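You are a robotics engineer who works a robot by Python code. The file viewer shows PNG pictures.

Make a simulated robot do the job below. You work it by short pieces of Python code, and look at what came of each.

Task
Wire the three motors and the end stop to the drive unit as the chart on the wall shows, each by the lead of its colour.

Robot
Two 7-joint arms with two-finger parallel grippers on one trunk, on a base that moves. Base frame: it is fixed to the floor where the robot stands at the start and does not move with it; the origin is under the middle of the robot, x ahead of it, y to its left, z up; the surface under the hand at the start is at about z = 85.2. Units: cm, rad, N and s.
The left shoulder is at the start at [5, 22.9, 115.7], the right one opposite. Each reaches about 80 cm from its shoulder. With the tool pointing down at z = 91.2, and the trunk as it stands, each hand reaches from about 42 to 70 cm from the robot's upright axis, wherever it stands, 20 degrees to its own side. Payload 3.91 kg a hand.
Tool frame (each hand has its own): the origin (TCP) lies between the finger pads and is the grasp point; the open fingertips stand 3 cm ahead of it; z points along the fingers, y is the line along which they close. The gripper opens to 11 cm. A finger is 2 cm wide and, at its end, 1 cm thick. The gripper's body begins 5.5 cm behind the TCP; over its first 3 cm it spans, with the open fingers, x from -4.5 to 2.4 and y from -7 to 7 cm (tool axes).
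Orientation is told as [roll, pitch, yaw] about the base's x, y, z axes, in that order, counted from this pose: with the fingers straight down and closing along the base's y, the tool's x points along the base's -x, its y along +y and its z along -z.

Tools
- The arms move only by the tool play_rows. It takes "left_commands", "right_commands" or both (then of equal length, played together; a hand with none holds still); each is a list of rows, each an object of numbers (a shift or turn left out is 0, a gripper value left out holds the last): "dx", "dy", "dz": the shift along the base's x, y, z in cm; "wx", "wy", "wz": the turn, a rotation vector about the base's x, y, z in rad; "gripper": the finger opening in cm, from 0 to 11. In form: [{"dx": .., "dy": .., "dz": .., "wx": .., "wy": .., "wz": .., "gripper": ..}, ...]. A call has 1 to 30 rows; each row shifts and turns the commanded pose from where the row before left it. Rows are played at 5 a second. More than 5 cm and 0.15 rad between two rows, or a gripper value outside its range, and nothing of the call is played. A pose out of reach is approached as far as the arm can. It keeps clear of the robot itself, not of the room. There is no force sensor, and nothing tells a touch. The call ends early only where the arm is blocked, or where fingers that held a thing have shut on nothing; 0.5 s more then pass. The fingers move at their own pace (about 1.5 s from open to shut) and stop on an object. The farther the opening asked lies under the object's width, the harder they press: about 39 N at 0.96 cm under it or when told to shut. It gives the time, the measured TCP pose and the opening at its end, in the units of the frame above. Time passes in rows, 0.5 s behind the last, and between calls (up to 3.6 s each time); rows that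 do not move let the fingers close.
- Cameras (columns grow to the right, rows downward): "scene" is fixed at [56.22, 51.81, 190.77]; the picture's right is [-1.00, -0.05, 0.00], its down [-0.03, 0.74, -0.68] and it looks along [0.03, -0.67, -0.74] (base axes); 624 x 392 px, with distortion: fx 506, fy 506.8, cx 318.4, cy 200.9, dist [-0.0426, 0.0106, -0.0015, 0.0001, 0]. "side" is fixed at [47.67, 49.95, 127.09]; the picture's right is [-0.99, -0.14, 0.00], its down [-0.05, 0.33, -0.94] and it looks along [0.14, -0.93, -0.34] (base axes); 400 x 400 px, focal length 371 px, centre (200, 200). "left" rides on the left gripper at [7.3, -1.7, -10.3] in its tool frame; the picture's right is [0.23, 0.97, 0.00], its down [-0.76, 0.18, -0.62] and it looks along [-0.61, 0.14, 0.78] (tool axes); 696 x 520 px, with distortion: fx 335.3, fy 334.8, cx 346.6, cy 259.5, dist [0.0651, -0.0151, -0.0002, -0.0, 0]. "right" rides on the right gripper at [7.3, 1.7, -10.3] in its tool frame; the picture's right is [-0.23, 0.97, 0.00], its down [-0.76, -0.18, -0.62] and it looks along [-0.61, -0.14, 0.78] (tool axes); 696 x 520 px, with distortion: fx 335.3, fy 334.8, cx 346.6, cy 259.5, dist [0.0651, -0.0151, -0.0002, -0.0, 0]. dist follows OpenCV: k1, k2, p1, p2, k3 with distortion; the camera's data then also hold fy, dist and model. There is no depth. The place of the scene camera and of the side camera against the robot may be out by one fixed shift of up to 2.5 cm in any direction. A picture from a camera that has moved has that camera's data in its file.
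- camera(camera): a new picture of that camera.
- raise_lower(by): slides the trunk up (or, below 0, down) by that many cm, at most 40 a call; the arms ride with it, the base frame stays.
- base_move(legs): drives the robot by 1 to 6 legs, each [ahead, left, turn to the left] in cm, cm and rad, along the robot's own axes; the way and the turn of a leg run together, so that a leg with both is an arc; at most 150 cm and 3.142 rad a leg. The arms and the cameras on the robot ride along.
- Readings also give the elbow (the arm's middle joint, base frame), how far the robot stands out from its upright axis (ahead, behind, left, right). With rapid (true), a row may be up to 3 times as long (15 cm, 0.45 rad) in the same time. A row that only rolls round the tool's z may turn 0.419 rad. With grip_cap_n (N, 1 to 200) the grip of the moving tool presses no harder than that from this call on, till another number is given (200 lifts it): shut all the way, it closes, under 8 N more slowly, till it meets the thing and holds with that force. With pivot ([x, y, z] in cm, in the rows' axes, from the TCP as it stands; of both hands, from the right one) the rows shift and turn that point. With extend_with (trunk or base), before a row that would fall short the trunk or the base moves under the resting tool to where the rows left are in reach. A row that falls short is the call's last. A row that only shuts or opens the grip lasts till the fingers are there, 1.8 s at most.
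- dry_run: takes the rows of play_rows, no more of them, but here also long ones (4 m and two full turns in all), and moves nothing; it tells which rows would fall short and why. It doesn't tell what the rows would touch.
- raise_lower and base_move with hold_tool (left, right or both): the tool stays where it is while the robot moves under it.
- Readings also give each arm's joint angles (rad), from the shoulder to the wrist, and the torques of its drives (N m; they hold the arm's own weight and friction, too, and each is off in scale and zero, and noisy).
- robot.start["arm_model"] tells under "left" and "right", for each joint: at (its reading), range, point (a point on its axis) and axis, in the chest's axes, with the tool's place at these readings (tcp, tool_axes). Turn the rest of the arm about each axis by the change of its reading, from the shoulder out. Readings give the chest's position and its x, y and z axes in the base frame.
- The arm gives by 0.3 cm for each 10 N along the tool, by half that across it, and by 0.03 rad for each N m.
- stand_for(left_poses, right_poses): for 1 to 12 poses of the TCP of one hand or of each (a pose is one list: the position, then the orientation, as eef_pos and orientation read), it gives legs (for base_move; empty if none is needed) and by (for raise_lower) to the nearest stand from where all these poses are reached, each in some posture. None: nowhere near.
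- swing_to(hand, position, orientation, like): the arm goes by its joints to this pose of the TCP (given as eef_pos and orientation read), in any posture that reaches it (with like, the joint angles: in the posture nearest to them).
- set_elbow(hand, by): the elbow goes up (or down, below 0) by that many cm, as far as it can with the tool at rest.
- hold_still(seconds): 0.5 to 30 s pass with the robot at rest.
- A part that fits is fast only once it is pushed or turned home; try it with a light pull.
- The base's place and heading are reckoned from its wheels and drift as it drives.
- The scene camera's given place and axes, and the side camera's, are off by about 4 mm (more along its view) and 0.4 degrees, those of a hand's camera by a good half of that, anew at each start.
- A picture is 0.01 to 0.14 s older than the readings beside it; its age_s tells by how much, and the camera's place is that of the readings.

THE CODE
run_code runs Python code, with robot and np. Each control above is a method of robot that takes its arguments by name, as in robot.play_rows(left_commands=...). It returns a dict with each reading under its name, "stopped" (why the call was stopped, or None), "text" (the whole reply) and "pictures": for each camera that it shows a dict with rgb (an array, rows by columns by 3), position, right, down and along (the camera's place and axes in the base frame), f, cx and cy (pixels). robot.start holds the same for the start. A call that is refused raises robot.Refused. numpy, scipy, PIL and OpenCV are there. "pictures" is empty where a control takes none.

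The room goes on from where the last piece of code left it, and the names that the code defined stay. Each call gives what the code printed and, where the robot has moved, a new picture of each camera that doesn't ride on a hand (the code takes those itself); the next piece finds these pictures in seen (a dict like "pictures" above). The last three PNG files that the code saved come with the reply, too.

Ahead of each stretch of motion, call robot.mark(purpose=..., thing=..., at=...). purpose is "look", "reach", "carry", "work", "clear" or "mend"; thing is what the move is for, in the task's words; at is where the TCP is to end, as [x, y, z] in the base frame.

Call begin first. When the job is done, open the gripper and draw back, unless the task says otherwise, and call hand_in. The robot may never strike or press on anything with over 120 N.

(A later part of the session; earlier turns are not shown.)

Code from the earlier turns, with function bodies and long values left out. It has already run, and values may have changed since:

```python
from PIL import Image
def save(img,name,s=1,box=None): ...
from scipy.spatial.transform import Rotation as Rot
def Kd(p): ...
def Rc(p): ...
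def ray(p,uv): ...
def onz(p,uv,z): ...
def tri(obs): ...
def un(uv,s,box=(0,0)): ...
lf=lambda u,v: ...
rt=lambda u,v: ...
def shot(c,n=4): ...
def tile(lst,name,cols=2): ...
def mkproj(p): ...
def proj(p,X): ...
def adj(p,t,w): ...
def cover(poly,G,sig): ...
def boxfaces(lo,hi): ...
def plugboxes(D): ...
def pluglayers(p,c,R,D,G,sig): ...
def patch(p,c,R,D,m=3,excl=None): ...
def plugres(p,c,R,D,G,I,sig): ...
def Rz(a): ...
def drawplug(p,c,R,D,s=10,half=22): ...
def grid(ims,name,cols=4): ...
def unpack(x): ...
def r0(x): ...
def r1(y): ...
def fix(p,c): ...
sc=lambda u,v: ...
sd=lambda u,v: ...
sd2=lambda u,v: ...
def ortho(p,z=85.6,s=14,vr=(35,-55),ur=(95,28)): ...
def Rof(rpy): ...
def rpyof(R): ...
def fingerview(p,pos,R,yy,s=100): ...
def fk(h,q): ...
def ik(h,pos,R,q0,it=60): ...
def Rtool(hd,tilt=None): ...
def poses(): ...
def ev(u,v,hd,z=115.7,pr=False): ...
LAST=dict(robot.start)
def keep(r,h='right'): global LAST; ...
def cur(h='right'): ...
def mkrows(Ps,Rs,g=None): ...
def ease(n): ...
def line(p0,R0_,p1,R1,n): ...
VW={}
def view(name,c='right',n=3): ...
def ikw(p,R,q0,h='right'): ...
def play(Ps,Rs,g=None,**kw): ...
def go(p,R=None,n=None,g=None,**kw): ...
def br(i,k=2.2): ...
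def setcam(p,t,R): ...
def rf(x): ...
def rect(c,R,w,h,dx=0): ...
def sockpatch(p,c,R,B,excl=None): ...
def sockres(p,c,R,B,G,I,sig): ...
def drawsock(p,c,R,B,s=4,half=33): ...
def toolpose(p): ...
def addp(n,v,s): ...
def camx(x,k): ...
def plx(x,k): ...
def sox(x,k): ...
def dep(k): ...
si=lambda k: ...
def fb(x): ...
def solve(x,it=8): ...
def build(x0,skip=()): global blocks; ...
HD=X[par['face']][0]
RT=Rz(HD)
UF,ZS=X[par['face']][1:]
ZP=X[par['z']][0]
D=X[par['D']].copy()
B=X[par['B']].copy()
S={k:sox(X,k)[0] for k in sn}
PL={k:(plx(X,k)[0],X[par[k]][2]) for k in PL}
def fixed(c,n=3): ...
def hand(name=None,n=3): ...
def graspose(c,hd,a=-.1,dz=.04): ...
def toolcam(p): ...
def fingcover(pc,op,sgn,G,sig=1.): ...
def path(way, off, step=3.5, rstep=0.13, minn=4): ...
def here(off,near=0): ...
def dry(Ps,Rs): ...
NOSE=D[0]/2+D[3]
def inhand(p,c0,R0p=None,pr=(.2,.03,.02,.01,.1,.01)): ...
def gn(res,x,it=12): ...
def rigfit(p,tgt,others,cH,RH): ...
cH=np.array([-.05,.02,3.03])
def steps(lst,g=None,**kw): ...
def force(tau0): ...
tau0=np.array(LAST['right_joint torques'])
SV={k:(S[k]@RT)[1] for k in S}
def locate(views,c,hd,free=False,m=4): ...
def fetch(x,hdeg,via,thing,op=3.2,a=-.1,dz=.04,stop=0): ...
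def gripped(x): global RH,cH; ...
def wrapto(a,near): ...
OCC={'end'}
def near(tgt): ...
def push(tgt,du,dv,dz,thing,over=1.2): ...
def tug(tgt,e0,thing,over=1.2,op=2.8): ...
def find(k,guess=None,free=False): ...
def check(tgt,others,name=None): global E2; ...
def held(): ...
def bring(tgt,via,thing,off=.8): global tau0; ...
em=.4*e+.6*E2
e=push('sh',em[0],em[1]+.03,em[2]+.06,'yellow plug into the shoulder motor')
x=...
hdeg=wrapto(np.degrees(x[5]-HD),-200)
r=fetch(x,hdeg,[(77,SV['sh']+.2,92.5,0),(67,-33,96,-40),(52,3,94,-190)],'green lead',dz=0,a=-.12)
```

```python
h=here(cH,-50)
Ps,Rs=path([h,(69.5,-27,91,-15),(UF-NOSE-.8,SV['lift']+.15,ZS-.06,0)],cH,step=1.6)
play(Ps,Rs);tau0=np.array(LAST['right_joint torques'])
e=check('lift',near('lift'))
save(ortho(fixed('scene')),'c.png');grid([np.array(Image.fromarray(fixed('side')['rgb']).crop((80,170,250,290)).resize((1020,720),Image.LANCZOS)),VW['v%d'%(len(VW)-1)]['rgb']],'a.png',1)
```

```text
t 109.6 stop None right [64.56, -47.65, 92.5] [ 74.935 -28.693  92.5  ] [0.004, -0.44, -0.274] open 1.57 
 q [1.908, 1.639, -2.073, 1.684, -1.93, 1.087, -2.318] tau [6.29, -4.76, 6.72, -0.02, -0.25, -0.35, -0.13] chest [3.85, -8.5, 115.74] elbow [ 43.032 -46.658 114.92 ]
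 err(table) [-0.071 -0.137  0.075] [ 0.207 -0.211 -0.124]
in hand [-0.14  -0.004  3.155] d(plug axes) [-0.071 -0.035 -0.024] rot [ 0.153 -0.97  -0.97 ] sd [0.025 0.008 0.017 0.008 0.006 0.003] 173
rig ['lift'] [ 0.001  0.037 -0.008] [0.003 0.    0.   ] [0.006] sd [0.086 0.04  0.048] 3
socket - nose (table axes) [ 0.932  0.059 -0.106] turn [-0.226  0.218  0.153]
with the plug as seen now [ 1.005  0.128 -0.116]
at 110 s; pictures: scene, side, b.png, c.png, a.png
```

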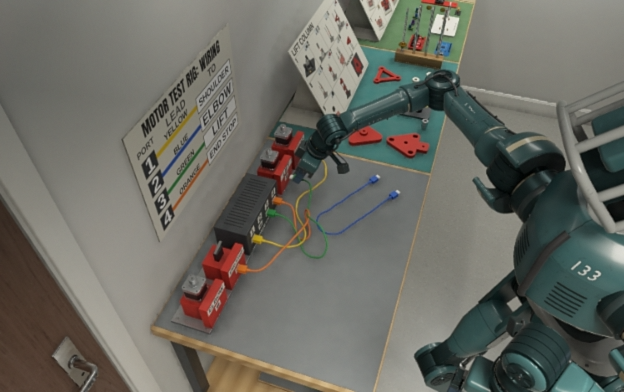

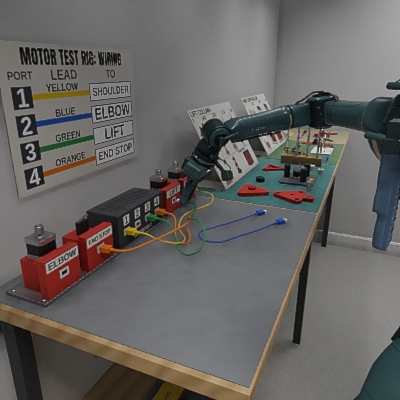

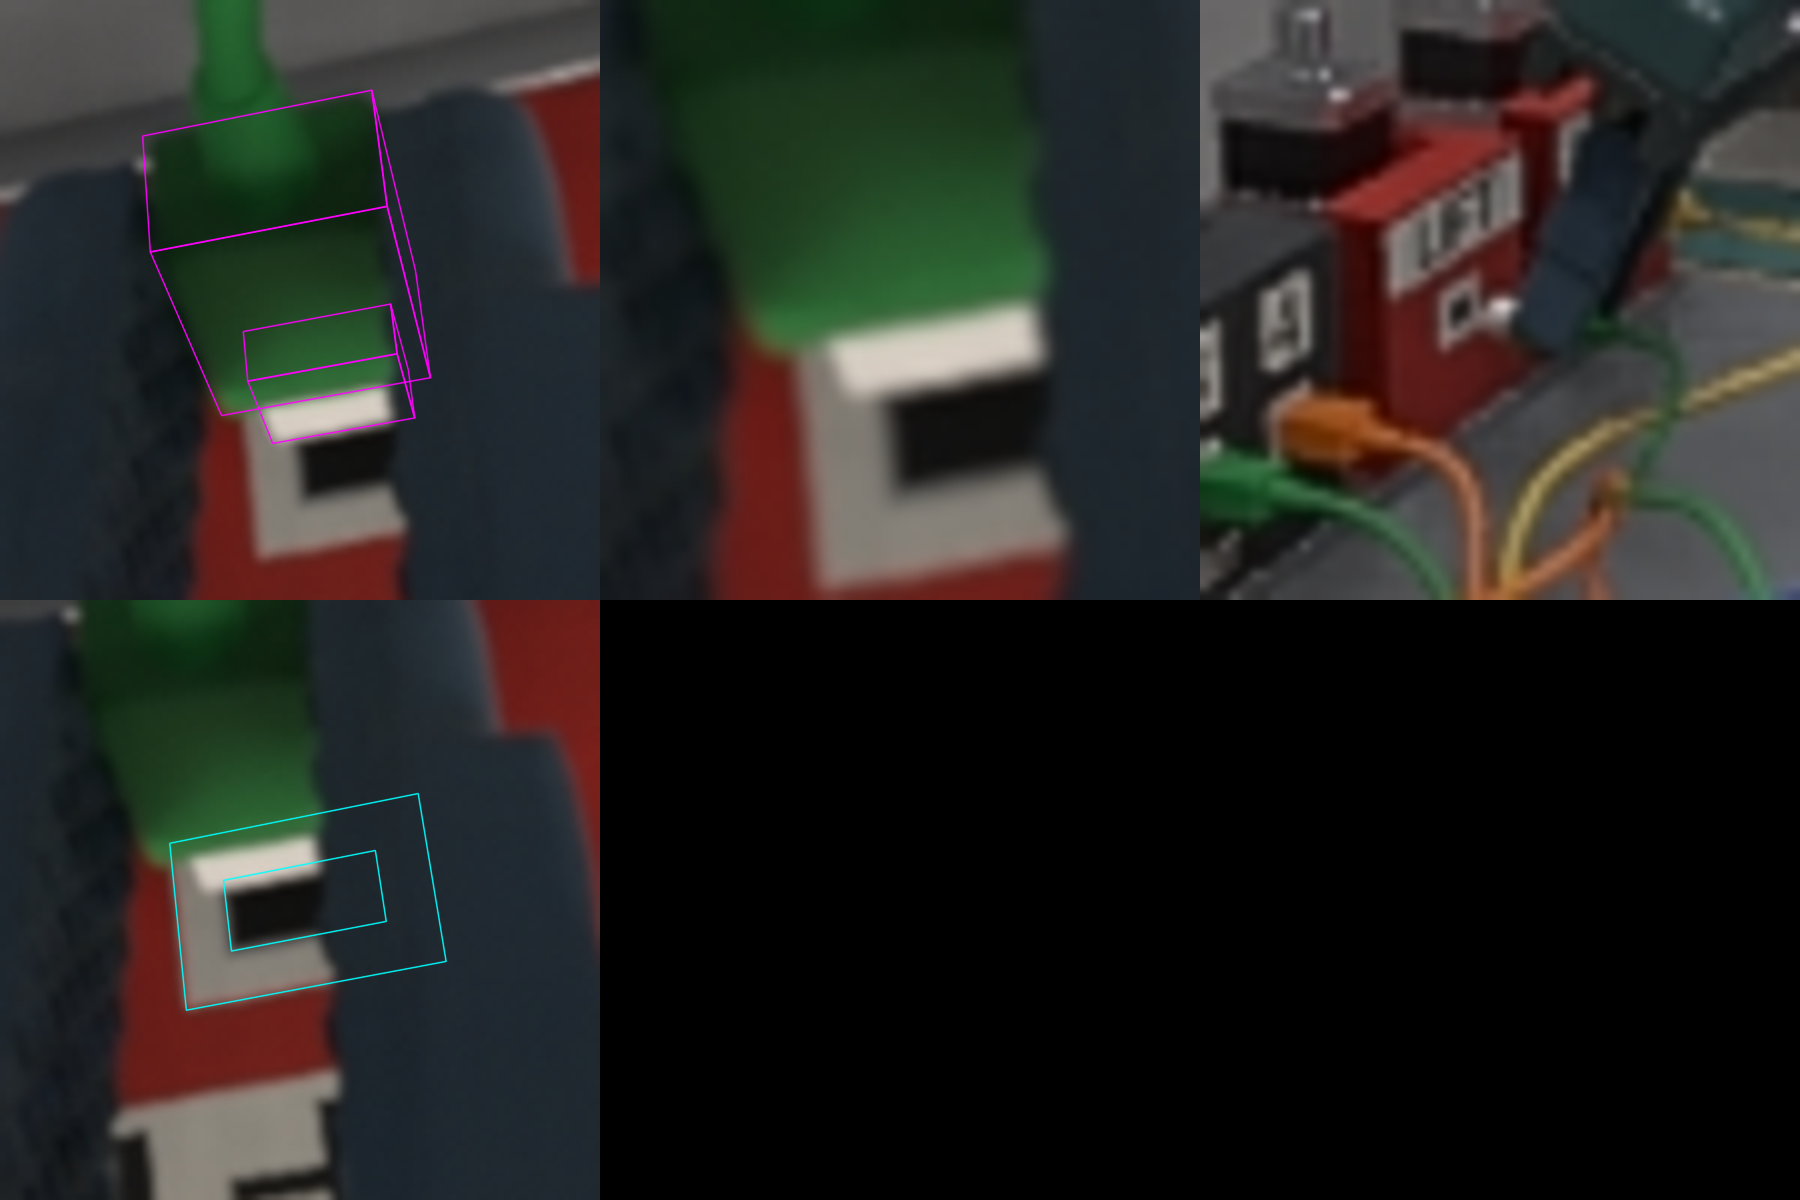

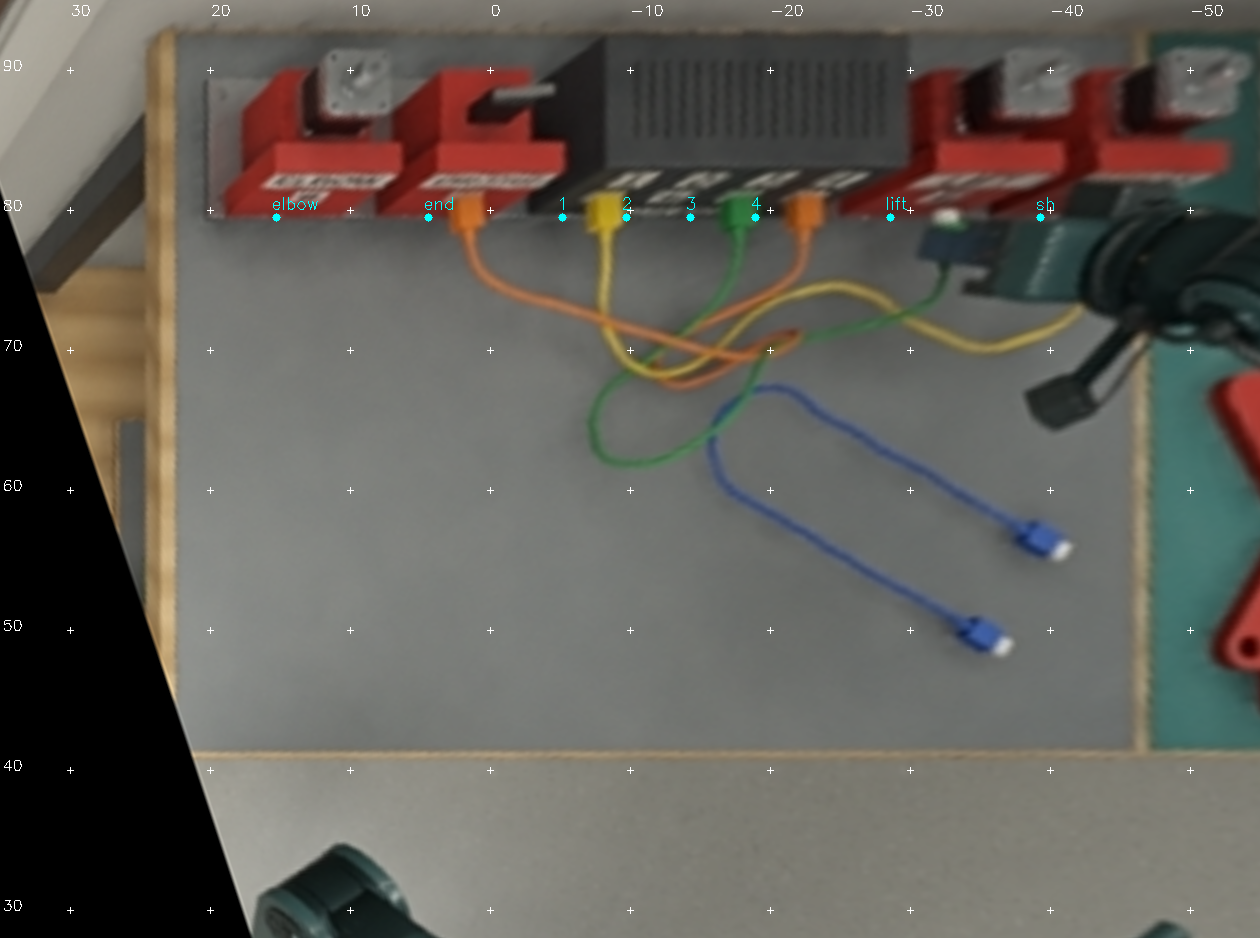

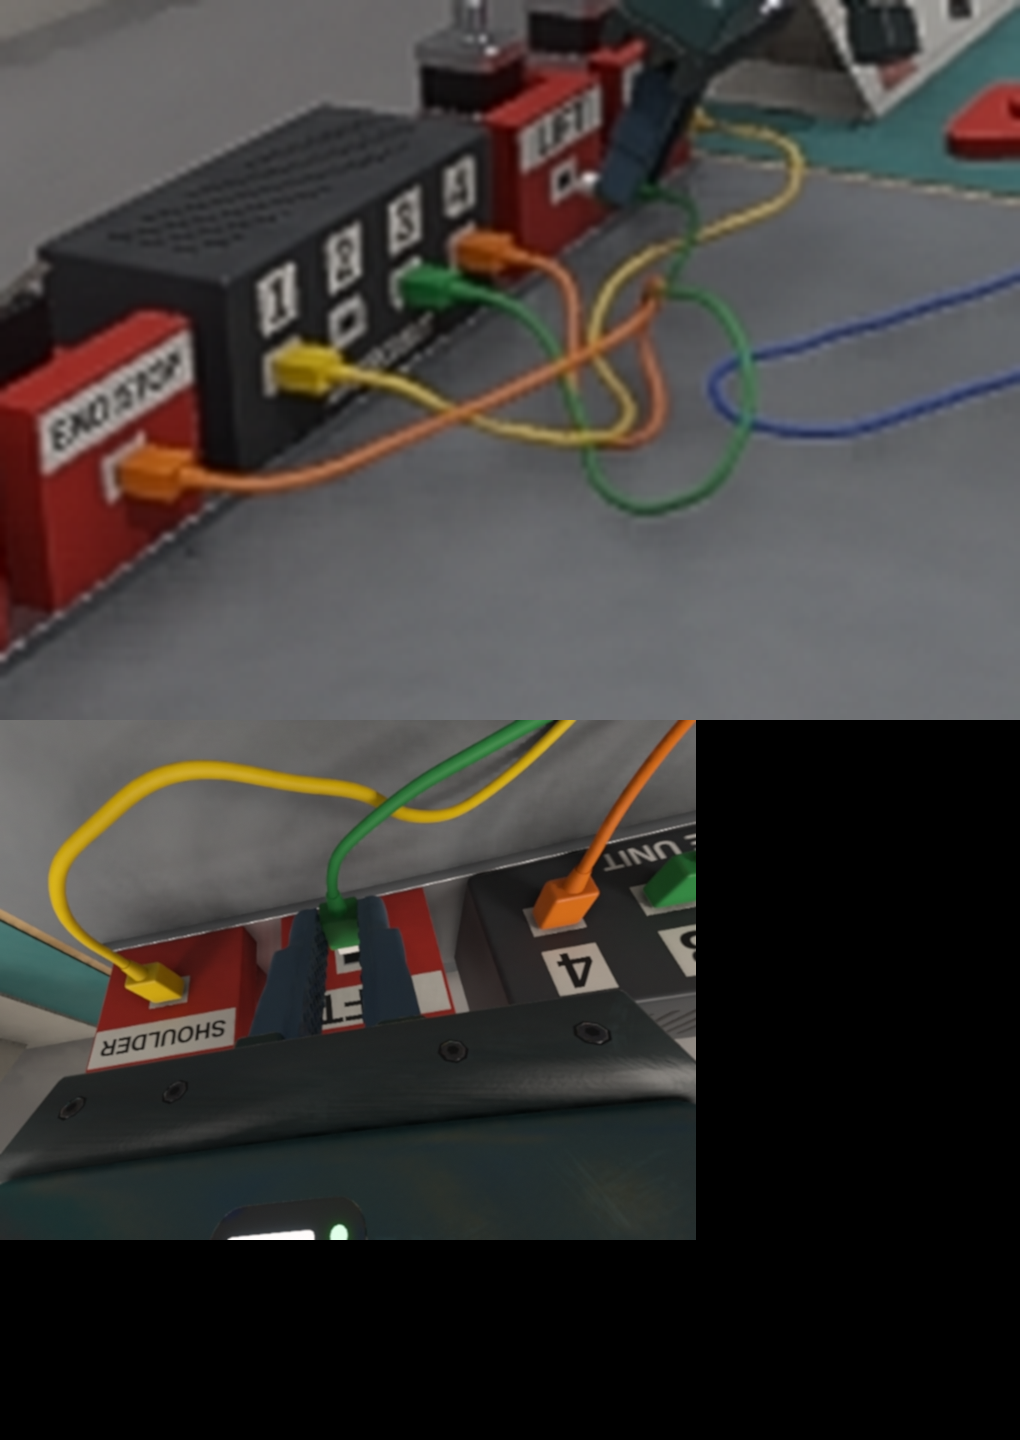

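```python
def near(tgt): return [k for k in S if k!=tgt and -20<SV[k]-SV[tgt]<12]
def rigfit(p,tgt,others,cH,RH):
    pc=toolcam(p);PT={}
    for n in [tgt]+others:
        G,I=sockpatch(p,S[n],RT,B)
        if len(G)==0: continue
        k=(fingcover(pc,p['open'],1,G,2.5)<.08)&(fingcover(pc,p['open'],-1,G,2.5)<.08)&(pluglayers(pc,cH,RH,D,G,2.5)[1]>.92)&(G[:,1]<365-.156*G[:,0])
        if n in OCC: k&=pluglayers(p,S[n]-RT[:,0]*1.1,RT,D,G,2.5)[1]>.9
        if k.sum()>100: PT[n]=(G[k],I[k])
    ns=list(PT);pr=np.r_[[.1]*3,[.002]*3,[.04]*len(ns)]
    def so(x,n): Q=Rot.from_rotvec(x[3:6]).as_matrix();return S[tgt]+RT@x[:3]+Q@(S[n]-S[tgt]+RT[:,1]*(x[6+ns.index(n)] if n in ns else 0)),Q@RT
    x=np.zeros(len(pr))
    for sg in(2.,1.): x,c,sd=gn(lambda x:np.concatenate([x/pr]+[sockres(p,*so(x,n),B,*PT[n],sg)/80 for n in ns]),x)
    print('rig',ns,x[:3],np.degrees(x[3:6])@RT,x[6:],'sd',sd[:3],round(c))
    c,R=so(x,tgt);nose=p['t']+p['R']@(cH+RH[:,0]*NOSE);e=(c-nose)@RT
    print('socket - nose (table axes)',e,'turn',np.degrees(Rot.from_matrix(R@(p['R']@RH).T).as_rotvec())@RT)
    return e,[drawsock(p,*so(x,n),B,6,50) for n in ns]
em0=.4*e+.6*E2
e=check('lift',near('lift'));em=.4*e+.6*E2;print(em0,em)
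if np.abs(em-em0).max()<.13:
    em=.5*(em+em0)
    e=push('lift',em[0],em[1]+.02,em[2]+.06,'green plug into the lift motor')
    if .5*E2[0]+.866*E2[2]<-.38:
        ok=tug('lift',e,'green plug in the lift motor')
        x=find('blueA')
```

```text
in hand [-0.139 -0.005  3.154] d(plug axes) [-0.073 -0.036 -0.023] rot [ 0.172 -0.96  -0.898] sd [0.025 0.008 0.017 0.008 0.006 0.004] 154
rig ['lift', '4', 'sh'] [ 0.058 -0.001 -0.023] [ 0.051 -0.012 -0.071] [ 0.032 -0.006 -0.026] sd [0.042 0.026 0.025] 148
socket - nose (table axes) [ 0.99   0.046 -0.121] turn [-0.177  0.206  0.082]
with the plug as seen now [ 1.064  0.114 -0.132]
[ 0.976  0.1   -0.112] [ 1.034  0.087 -0.128]
t 111.4 stop None right [66.43, -47.91, 92.59] [ 76.807 -28.444  92.59 ] [-0.004, -0.413, -0.269] open 1.57 
 q [1.885, 1.553, -2.077, 1.559, -1.85, 1.068, -2.377] tau [10.18, -7.15, 9.41, -4.83, -2.77, -3.61, 0.04] chest [3.62, -8.4, 115.75] elbow [ 45.192 -44.825 115.52 ]
 err(table) [-1.262 -0.002  0.225] [-0.21   1.337 -0.029]
force est [24.881  0.304 -4.724]
in hand [-0.139  0.03   3.149] d(plug axes) [-0.075 -0.001 -0.018] rot [-0.028 -0.379 -0.095] sd [0.026 0.012 0.018 0.009 0.013 0.005] 47
rig ['lift', '4', 'sh'] [ 0.033 -0.005  0.015] [-0.091 -0.017  0.008] [-0.     0.025 -0.026] sd [0.035 0.032 0.026] 158
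socket - nose (table axes) [-0.915 -0.099 -0.074] turn [ 0.122 -1.331  0.019]
with the plug as seen now [-0.84  -0.095 -0.071]
t 112.3 stop None right [66.4, -47.94, 92.49] [ 76.786 -28.481  92.49 ] [-0.004, -0.446, -0.27] open 1.57 
 q [1.881, 1.585, -2.066, 1.609, -1.909, 1.058, -2.335] tau [5.4, -3.85, 5.72, 2.13, 0.69, 0.18, -0.01] chest [4.0, -8.67, 115.57] elbow [ 44.679 -45.372 115.27 ]
 err(table) [ 0.217 -0.039  0.125] [-0.207 -0.554 -0.09 ]
force est [-9.091  0.41   2.198]
rig ['lift', '4', 'sh'] [0.065 0.025 0.016] [-0.03  -0.014 -0.055] [-0.     0.034 -0.03 ] sd [0.036 0.032 0.024] 175
socket - nose (table axes) [-0.898 -0.093 -0.1  ] turn [0.195 0.587 0.075]
t 112.9 stop None right [66.29, -47.69, 92.5] [ 76.613 -28.27   92.5  ] [0.001, -0.438, -0.265] open 2.8 
 q [1.88, 1.578, -2.066, 1.597, -1.887, 1.054, -2.356] tau [7.18, -4.2, 6.7, -0.04, -0.16, -0.29, -0.03] chest [4.01, -8.53, 115.63] elbow [ 44.688 -45.816 115.47 ]
 err(table) [-0.275  0.173  0.135] [ 0.052 -0.095  0.319]
plug at [ 56.466 -38.869  85.823] heading -118.97877067521128 roll,pitch [0. 0.] 15.2
at 113 s; pictures: scene, side, a.png, b.png, c.png
```

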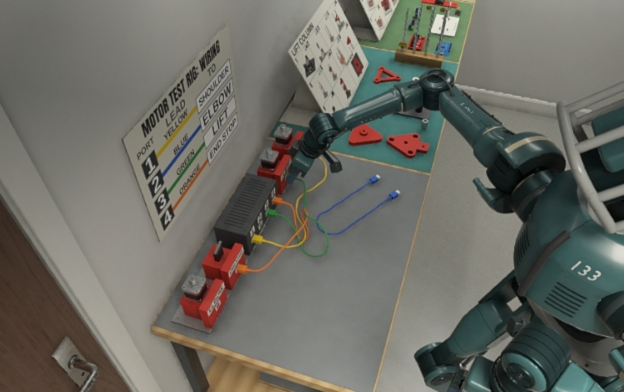

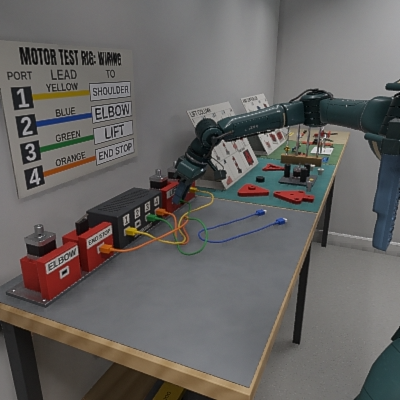

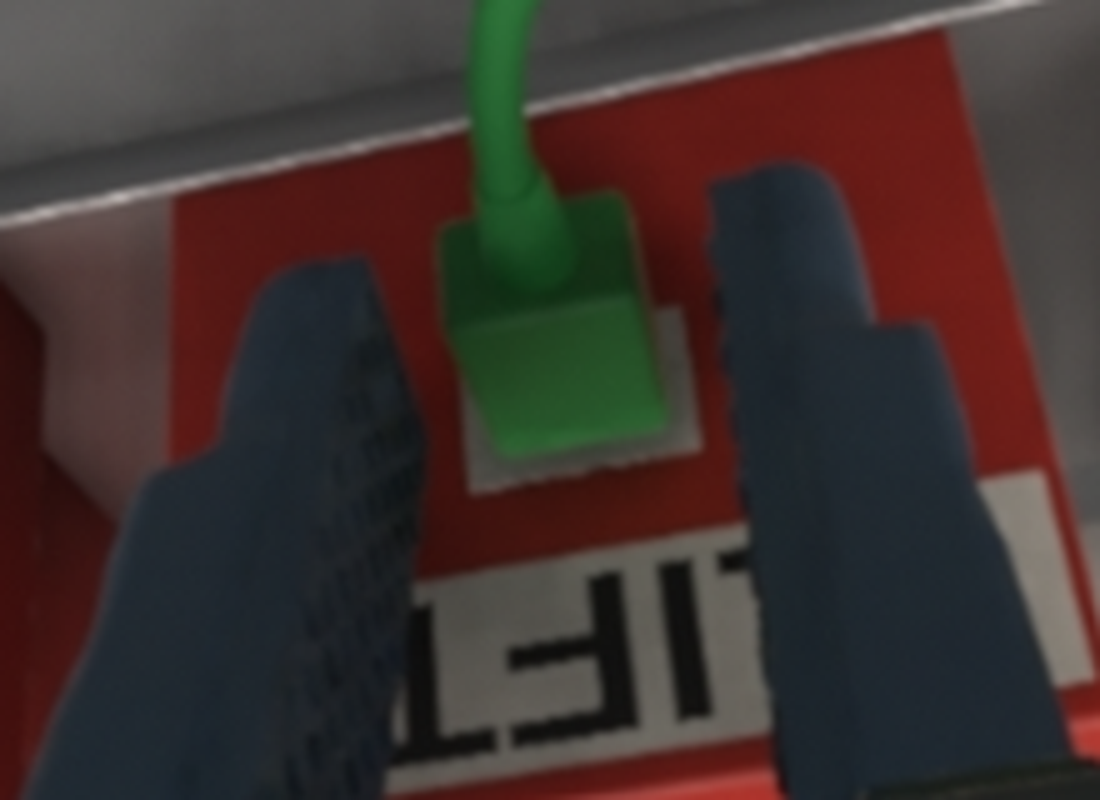

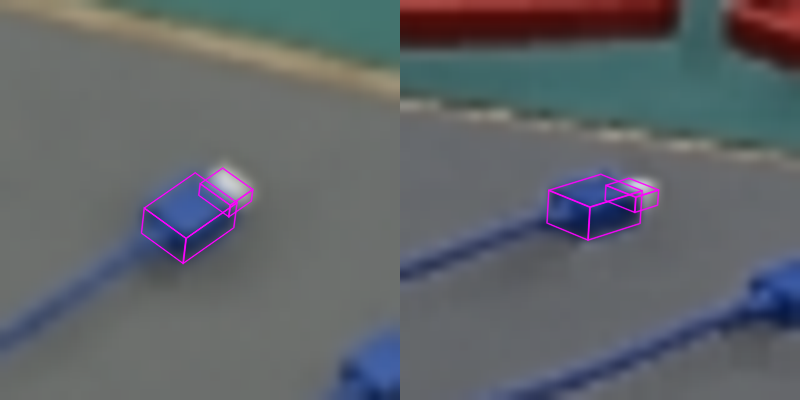

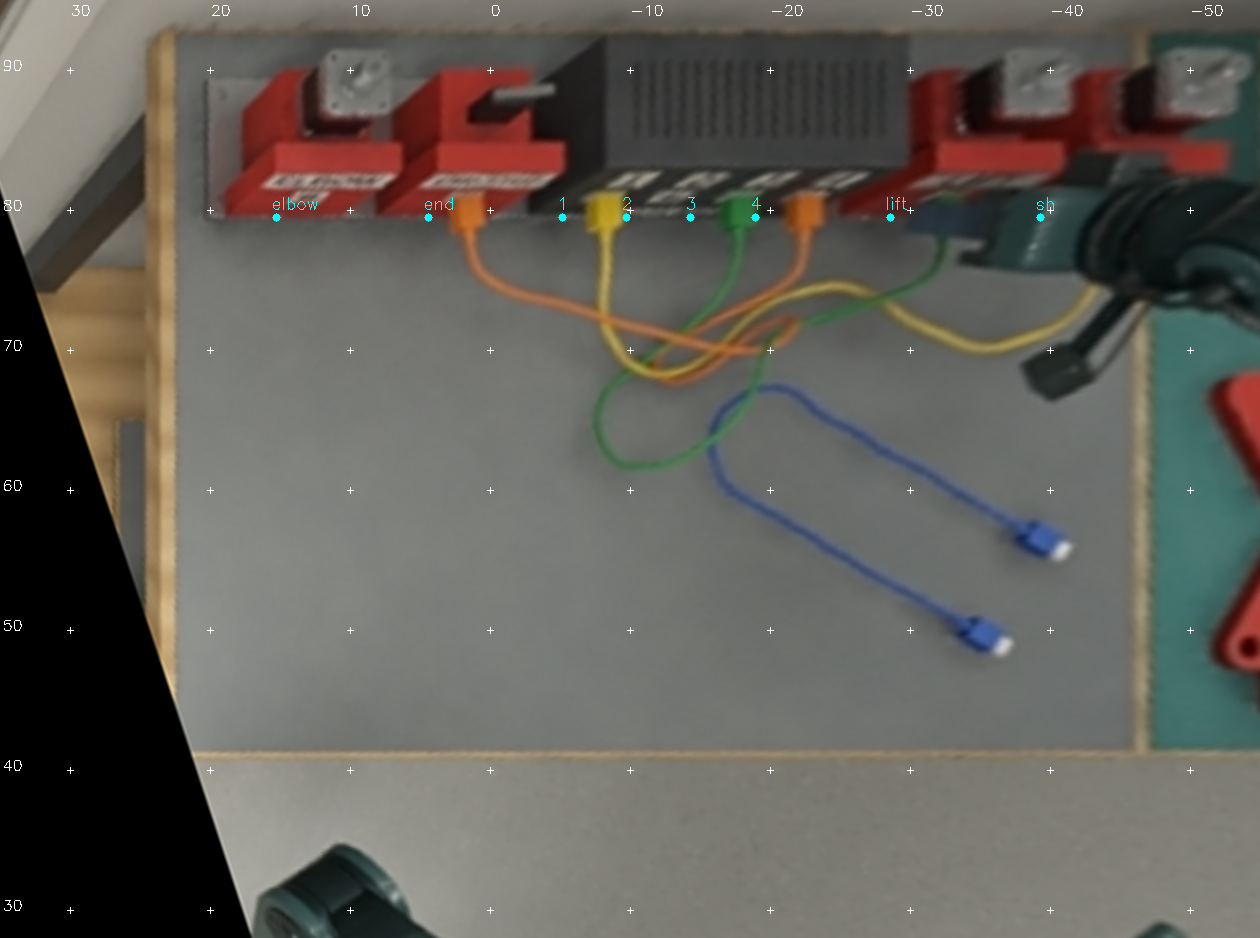

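```python
print(PL['blueA'][0]@RT,np.degrees(PL['blueA'][1]-HD))
x[:3]=.5*(x[:3]+PL['blueA'][0])+RT@[.1,-.08,0]
r=fetch(x,-120,[(77,SV['lift']+.2,92.7,0),(68,-34,95,-40),(58,-38.3,92.5,-108)],'blue lead',dz=0,a=-.12)
if r:
    im=gripped(x);grid([im],'c.png')
    if held():
        e=bring('elbow',[(56.7,-38.5,90,-112),(58,-29,97,-62),(57.5,-12,97,-12),(61,6,94,6),(70,14.6,91,2)],'blue lead to the elbow motor')
        save(ortho(fixed('scene')),'c.png')
```

```text
[ 56.451 -38.896  85.823] -120.07905999897379
23 rows: every row is in reach
t 118.6 stop None right [44.85, -51.67, 88.51] [ 57.013 -37.827  88.51 ] [0.001, -0.438, -2.364] open 1.59 
 q [1.637, 1.792, -1.951, 1.878, -1.805, 1.696, -0.269] tau [3.08, -0.26, 5.27, 0.39, -0.13, 0.43, 0.02] chest [3.85, -8.35, 115.82] elbow [ 39.005 -49.278 114.63 ]
 err(table) [-0.24  -0.067 -0.031] [-0.109  0.003  0.055]
expected [0.112 0.115 2.982]
in hand [-0.024 -0.01   3.057] d(plug axes) [ 0.156 -0.03  -0.011] rot [0.22  0.64  0.076] sd [0.028 0.008 0.019 0.008 0.004 0.004] 70
27 rows: every row is in reach
t 124.4 stop None right [76.31, -5.46, 92.56] [75.    15.103 92.56 ] [-0.001, -0.434, -0.267] open 1.59 
 q [1.518, 0.363, -1.691, 0.852, -1.93, 1.272, -1.902] tau [17.55, 0.24, 4.52, -0.03, -0.38, -0.27, 0.05] chest [3.91, -8.42, 115.72] elbow [ 53.059 -11.258 113.97 ]
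 err(table) [-0.224 -0.121  0.151] [-0.052  0.134  0.156]
in hand [ 0.014 -0.004  3.045] d(plug axes) [-0.04   0.007 -0.005] rot [-0.027 -0.128 -0.77 ] sd [0.025 0.009 0.017 0.008 0.006 0.004] 132
rig ['elbow', 'end'] [-0.024 -0.077 -0.059] [ 0.014 -0.003 -0.   ] [-0.014  0.001] sd [0.064 0.04  0.038] 39
socket - nose (table axes) [ 1.054  0.052 -0.242] turn [ 0.065 -0.102 -0.09 ]
with the plug as seen now [ 1.095  0.073 -0.242]
at 125 s; pictures: scene, side, b.png, a.png, c.png
```

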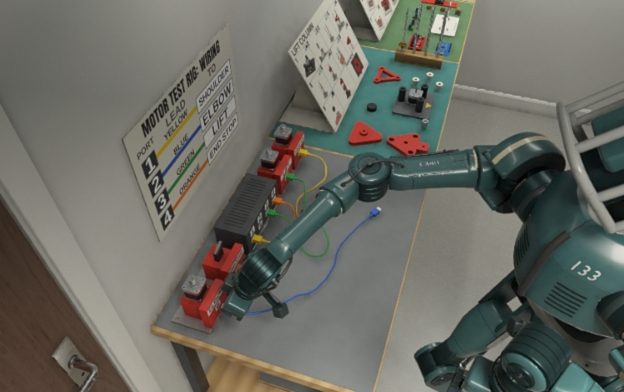

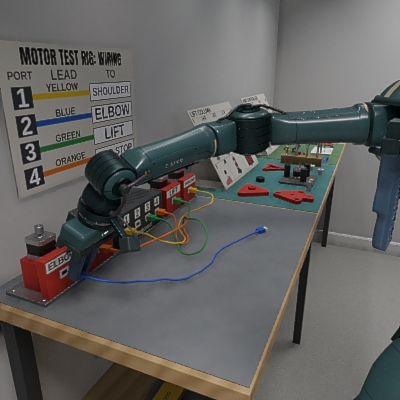

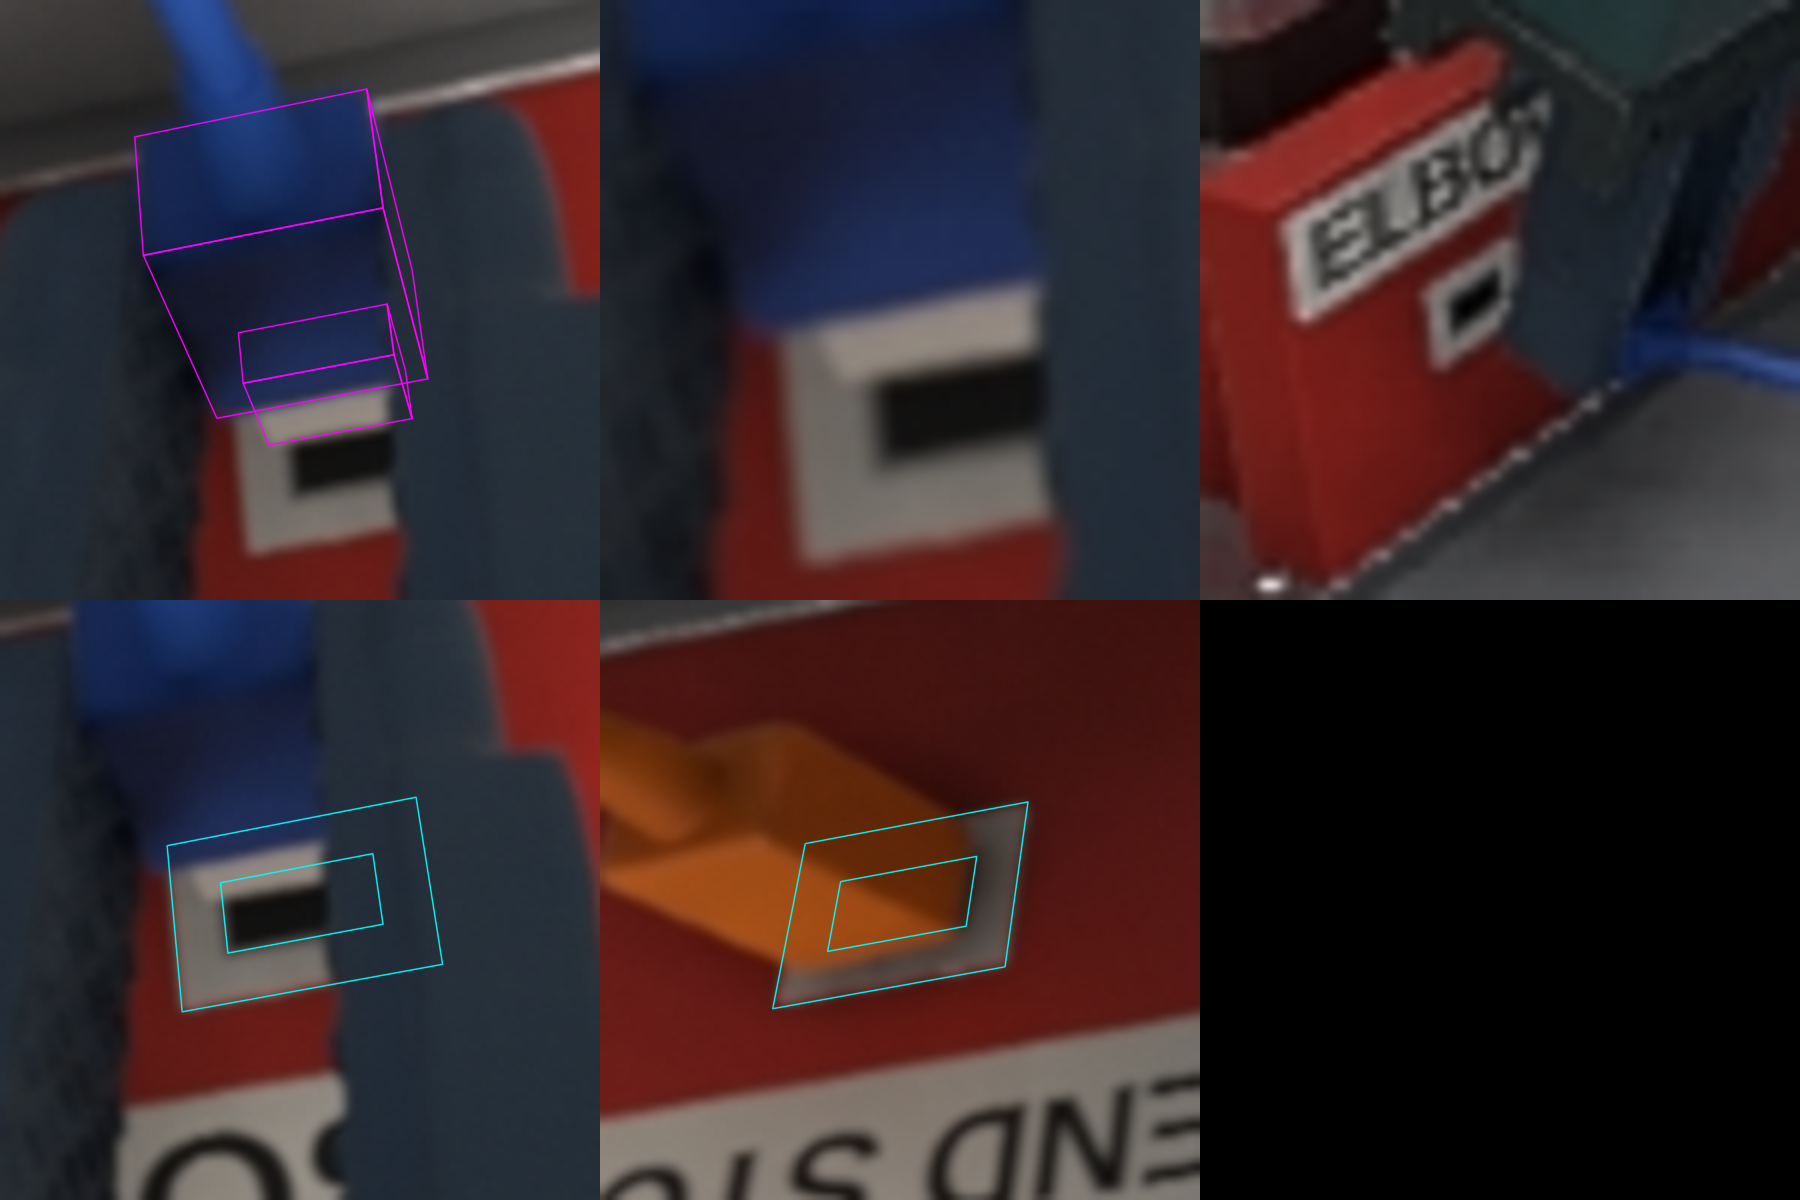

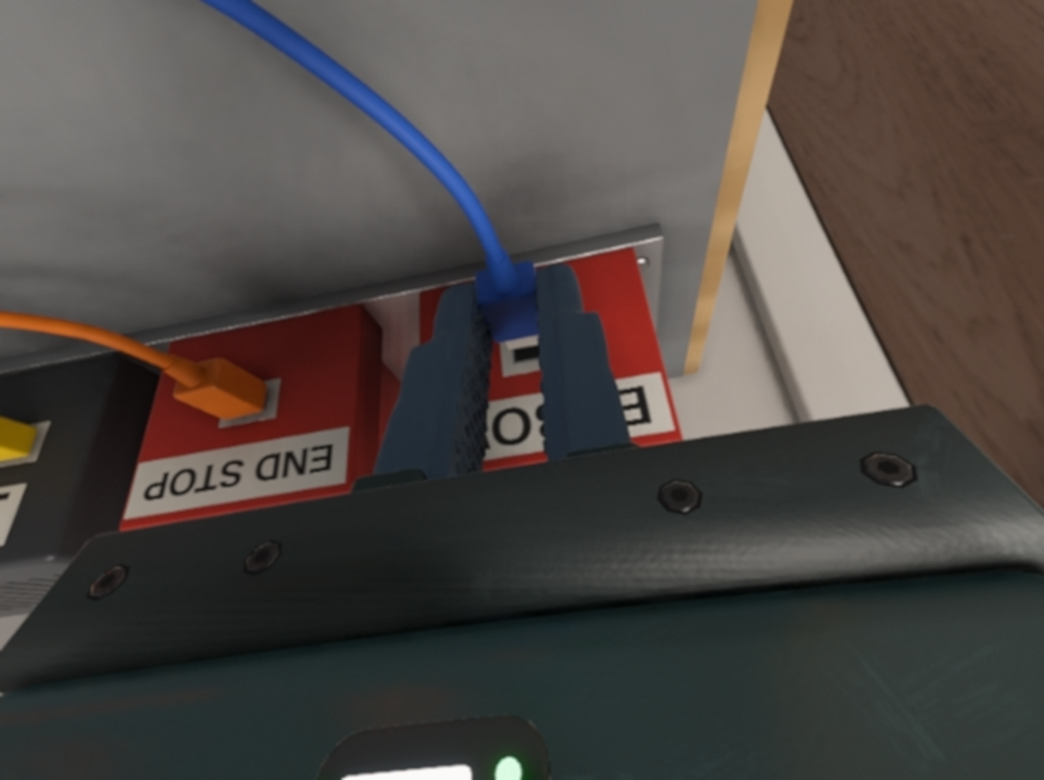

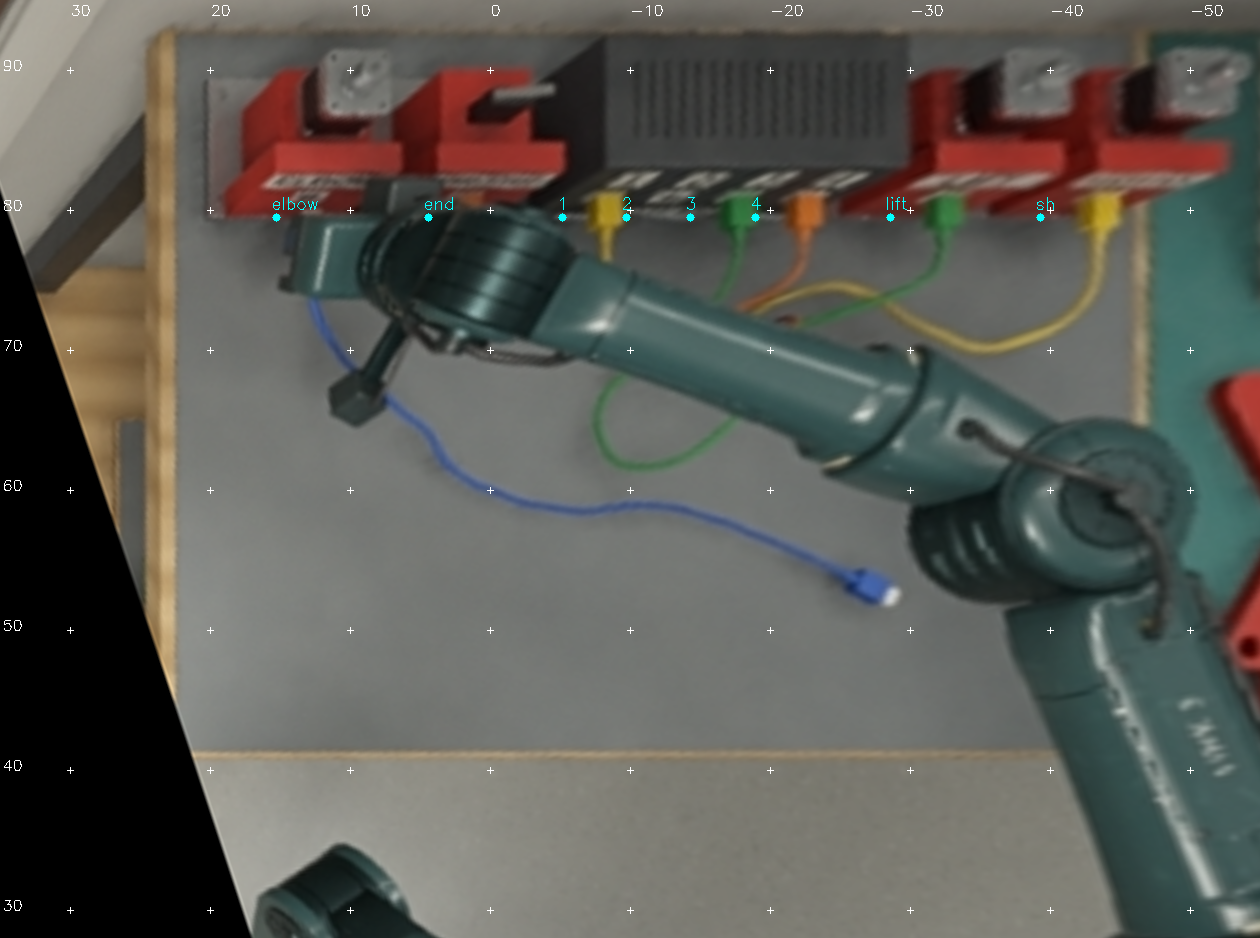

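```python
em=.4*e+.6*E2;print(em)
e=push('elbow',em[0],em[1]+.01,em[2]+.07,'blue plug into the elbow motor')
if .5*E2[0]+.866*E2[2]<-.38:
    ok=tug('elbow',e,'blue plug in the elbow motor')
    x=find('blueB',(53.2,-26.6,-115))
```

```text
[ 1.079  0.065 -0.242]
t 126.6 stop None right [78.2, -5.85, 92.51] [76.925 15.231 92.51 ] [-0.013, -0.411, -0.266] open 1.59 
 q [1.497, 0.26, -1.665, 0.586, -1.88, 1.248, -2.073] tau [22.57, 4.58, 3.01, -4.31, -3.1, -4.17, -0.01] chest [3.56, -8.49, 115.76] elbow [ 51.893  -8.136 113.47 ]
 err(table) [-1.434 -0.067  0.272] [-0.682  1.45  -0.069]
force est [24.152  8.268 -2.241]
in hand [0.017 0.035 3.038] d(plug axes) [-0.046  0.046 -0.   ] rot [-0.617  4.127 -0.125] sd [0.027 0.011 0.018 0.009 0.012 0.005] 68
rig ['elbow', 'end'] [-0.066 -0.043 -0.057] [ 0.016 -0.004 -0.017] [-0.    -0.007] sd [0.067 0.068 0.052] 21
socket - nose (table axes) [-0.921 -0.028 -0.045] turn [ 0.752 -1.519 -0.022]
with the plug as seen now [-0.867 -0.067  0.101]
at 127 s; pictures: scene, side, b.png
```

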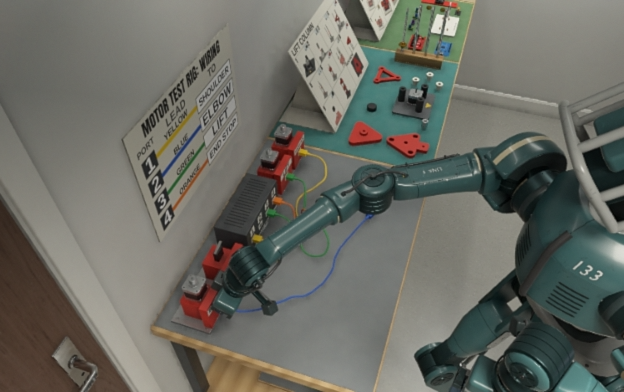

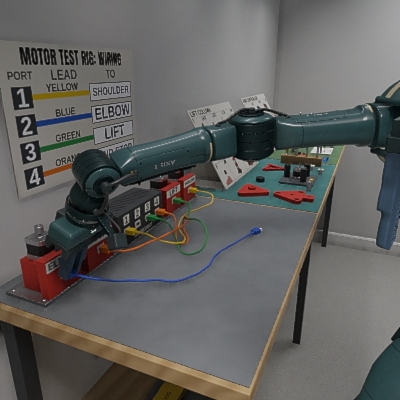

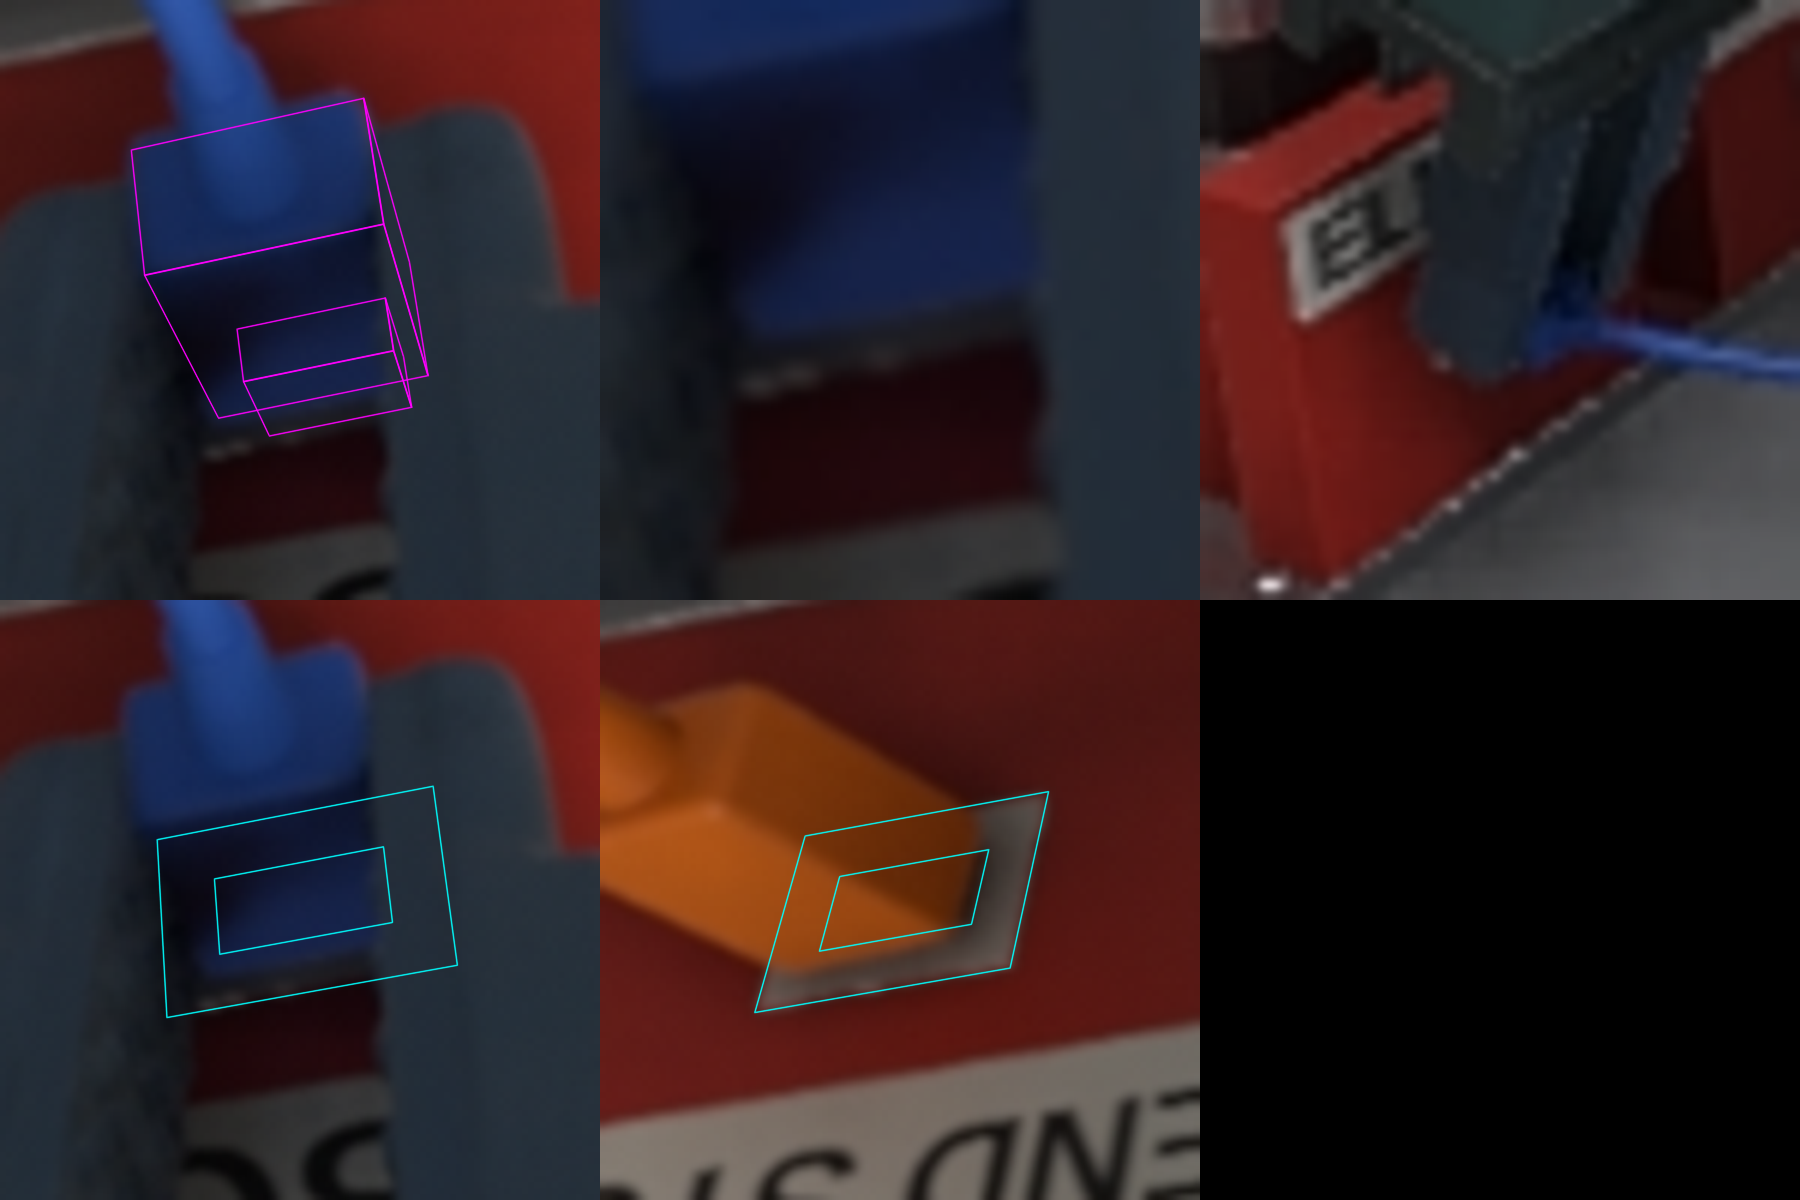

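```python
ok=tug('elbow',e,'blue plug in the elbow motor')
F=[fixed('scene'),fixed('side')]
c=onz(F[1],(256.5,231),ZP);print(c@RT)
x,ims=locate(F[1:],c,HD+np.radians(-115));grid(ims+[drawplug(F[0],x[:3],Rz(x[5]),D,10,20)],'b.png');save(ortho(F[0]),'c.png')
```

```text
t 127.4 stop None right [78.22, -5.85, 92.38] [76.944 15.237 92.38 ] [-0.002, -0.447, -0.27] open 1.59 
 q [1.506, 0.316, -1.686, 0.716, -1.922, 1.237, -1.981] tau [16.53, -2.0, 3.66, 1.35, 0.7, 0.29, 0.1] chest [4.01, -8.51, 115.64] elbow [ 52.399  -9.511 113.23 ]
 err(table) [ 0.085 -0.062  0.142] [-0.104 -0.611 -0.041]
force est [-5.729 -0.552 -0.077]
rig ['elbow', 'end'] [-0.045 -0.059 -0.013] [ 0.012 -0.004 -0.017] [ 0.    -0.009] sd [0.069 0.068 0.05 ] 23
socket - nose (table axes) [-0.946  0.002 -0.055] turn [0.113 0.631 0.026]
t 128.0 stop None right [78.31, -5.87, 92.28] [77.036 15.242 92.28 ] [-0.005, -0.436, -0.269] open 2.76 
 q [1.503, 0.3, -1.682, 0.684, -1.909, 1.237, -2.002] tau [18.62, -0.31, 4.38, -0.72, -0.32, -0.19, 0.0] chest [3.96, -8.63, 115.64] elbow [ 52.411  -9.518 113.25 ]
 err(table) [-0.143 -0.057  0.042] [-0.26   0.019 -0.055]
[ 53.777 -25.672  85.823]
plug at [ 54.088 -25.69   85.823] heading -107.95257969017878 roll,pitch [0. 0.] 14.5
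at 128 s; pictures: scene, side, a.png, b.png, c.png
```

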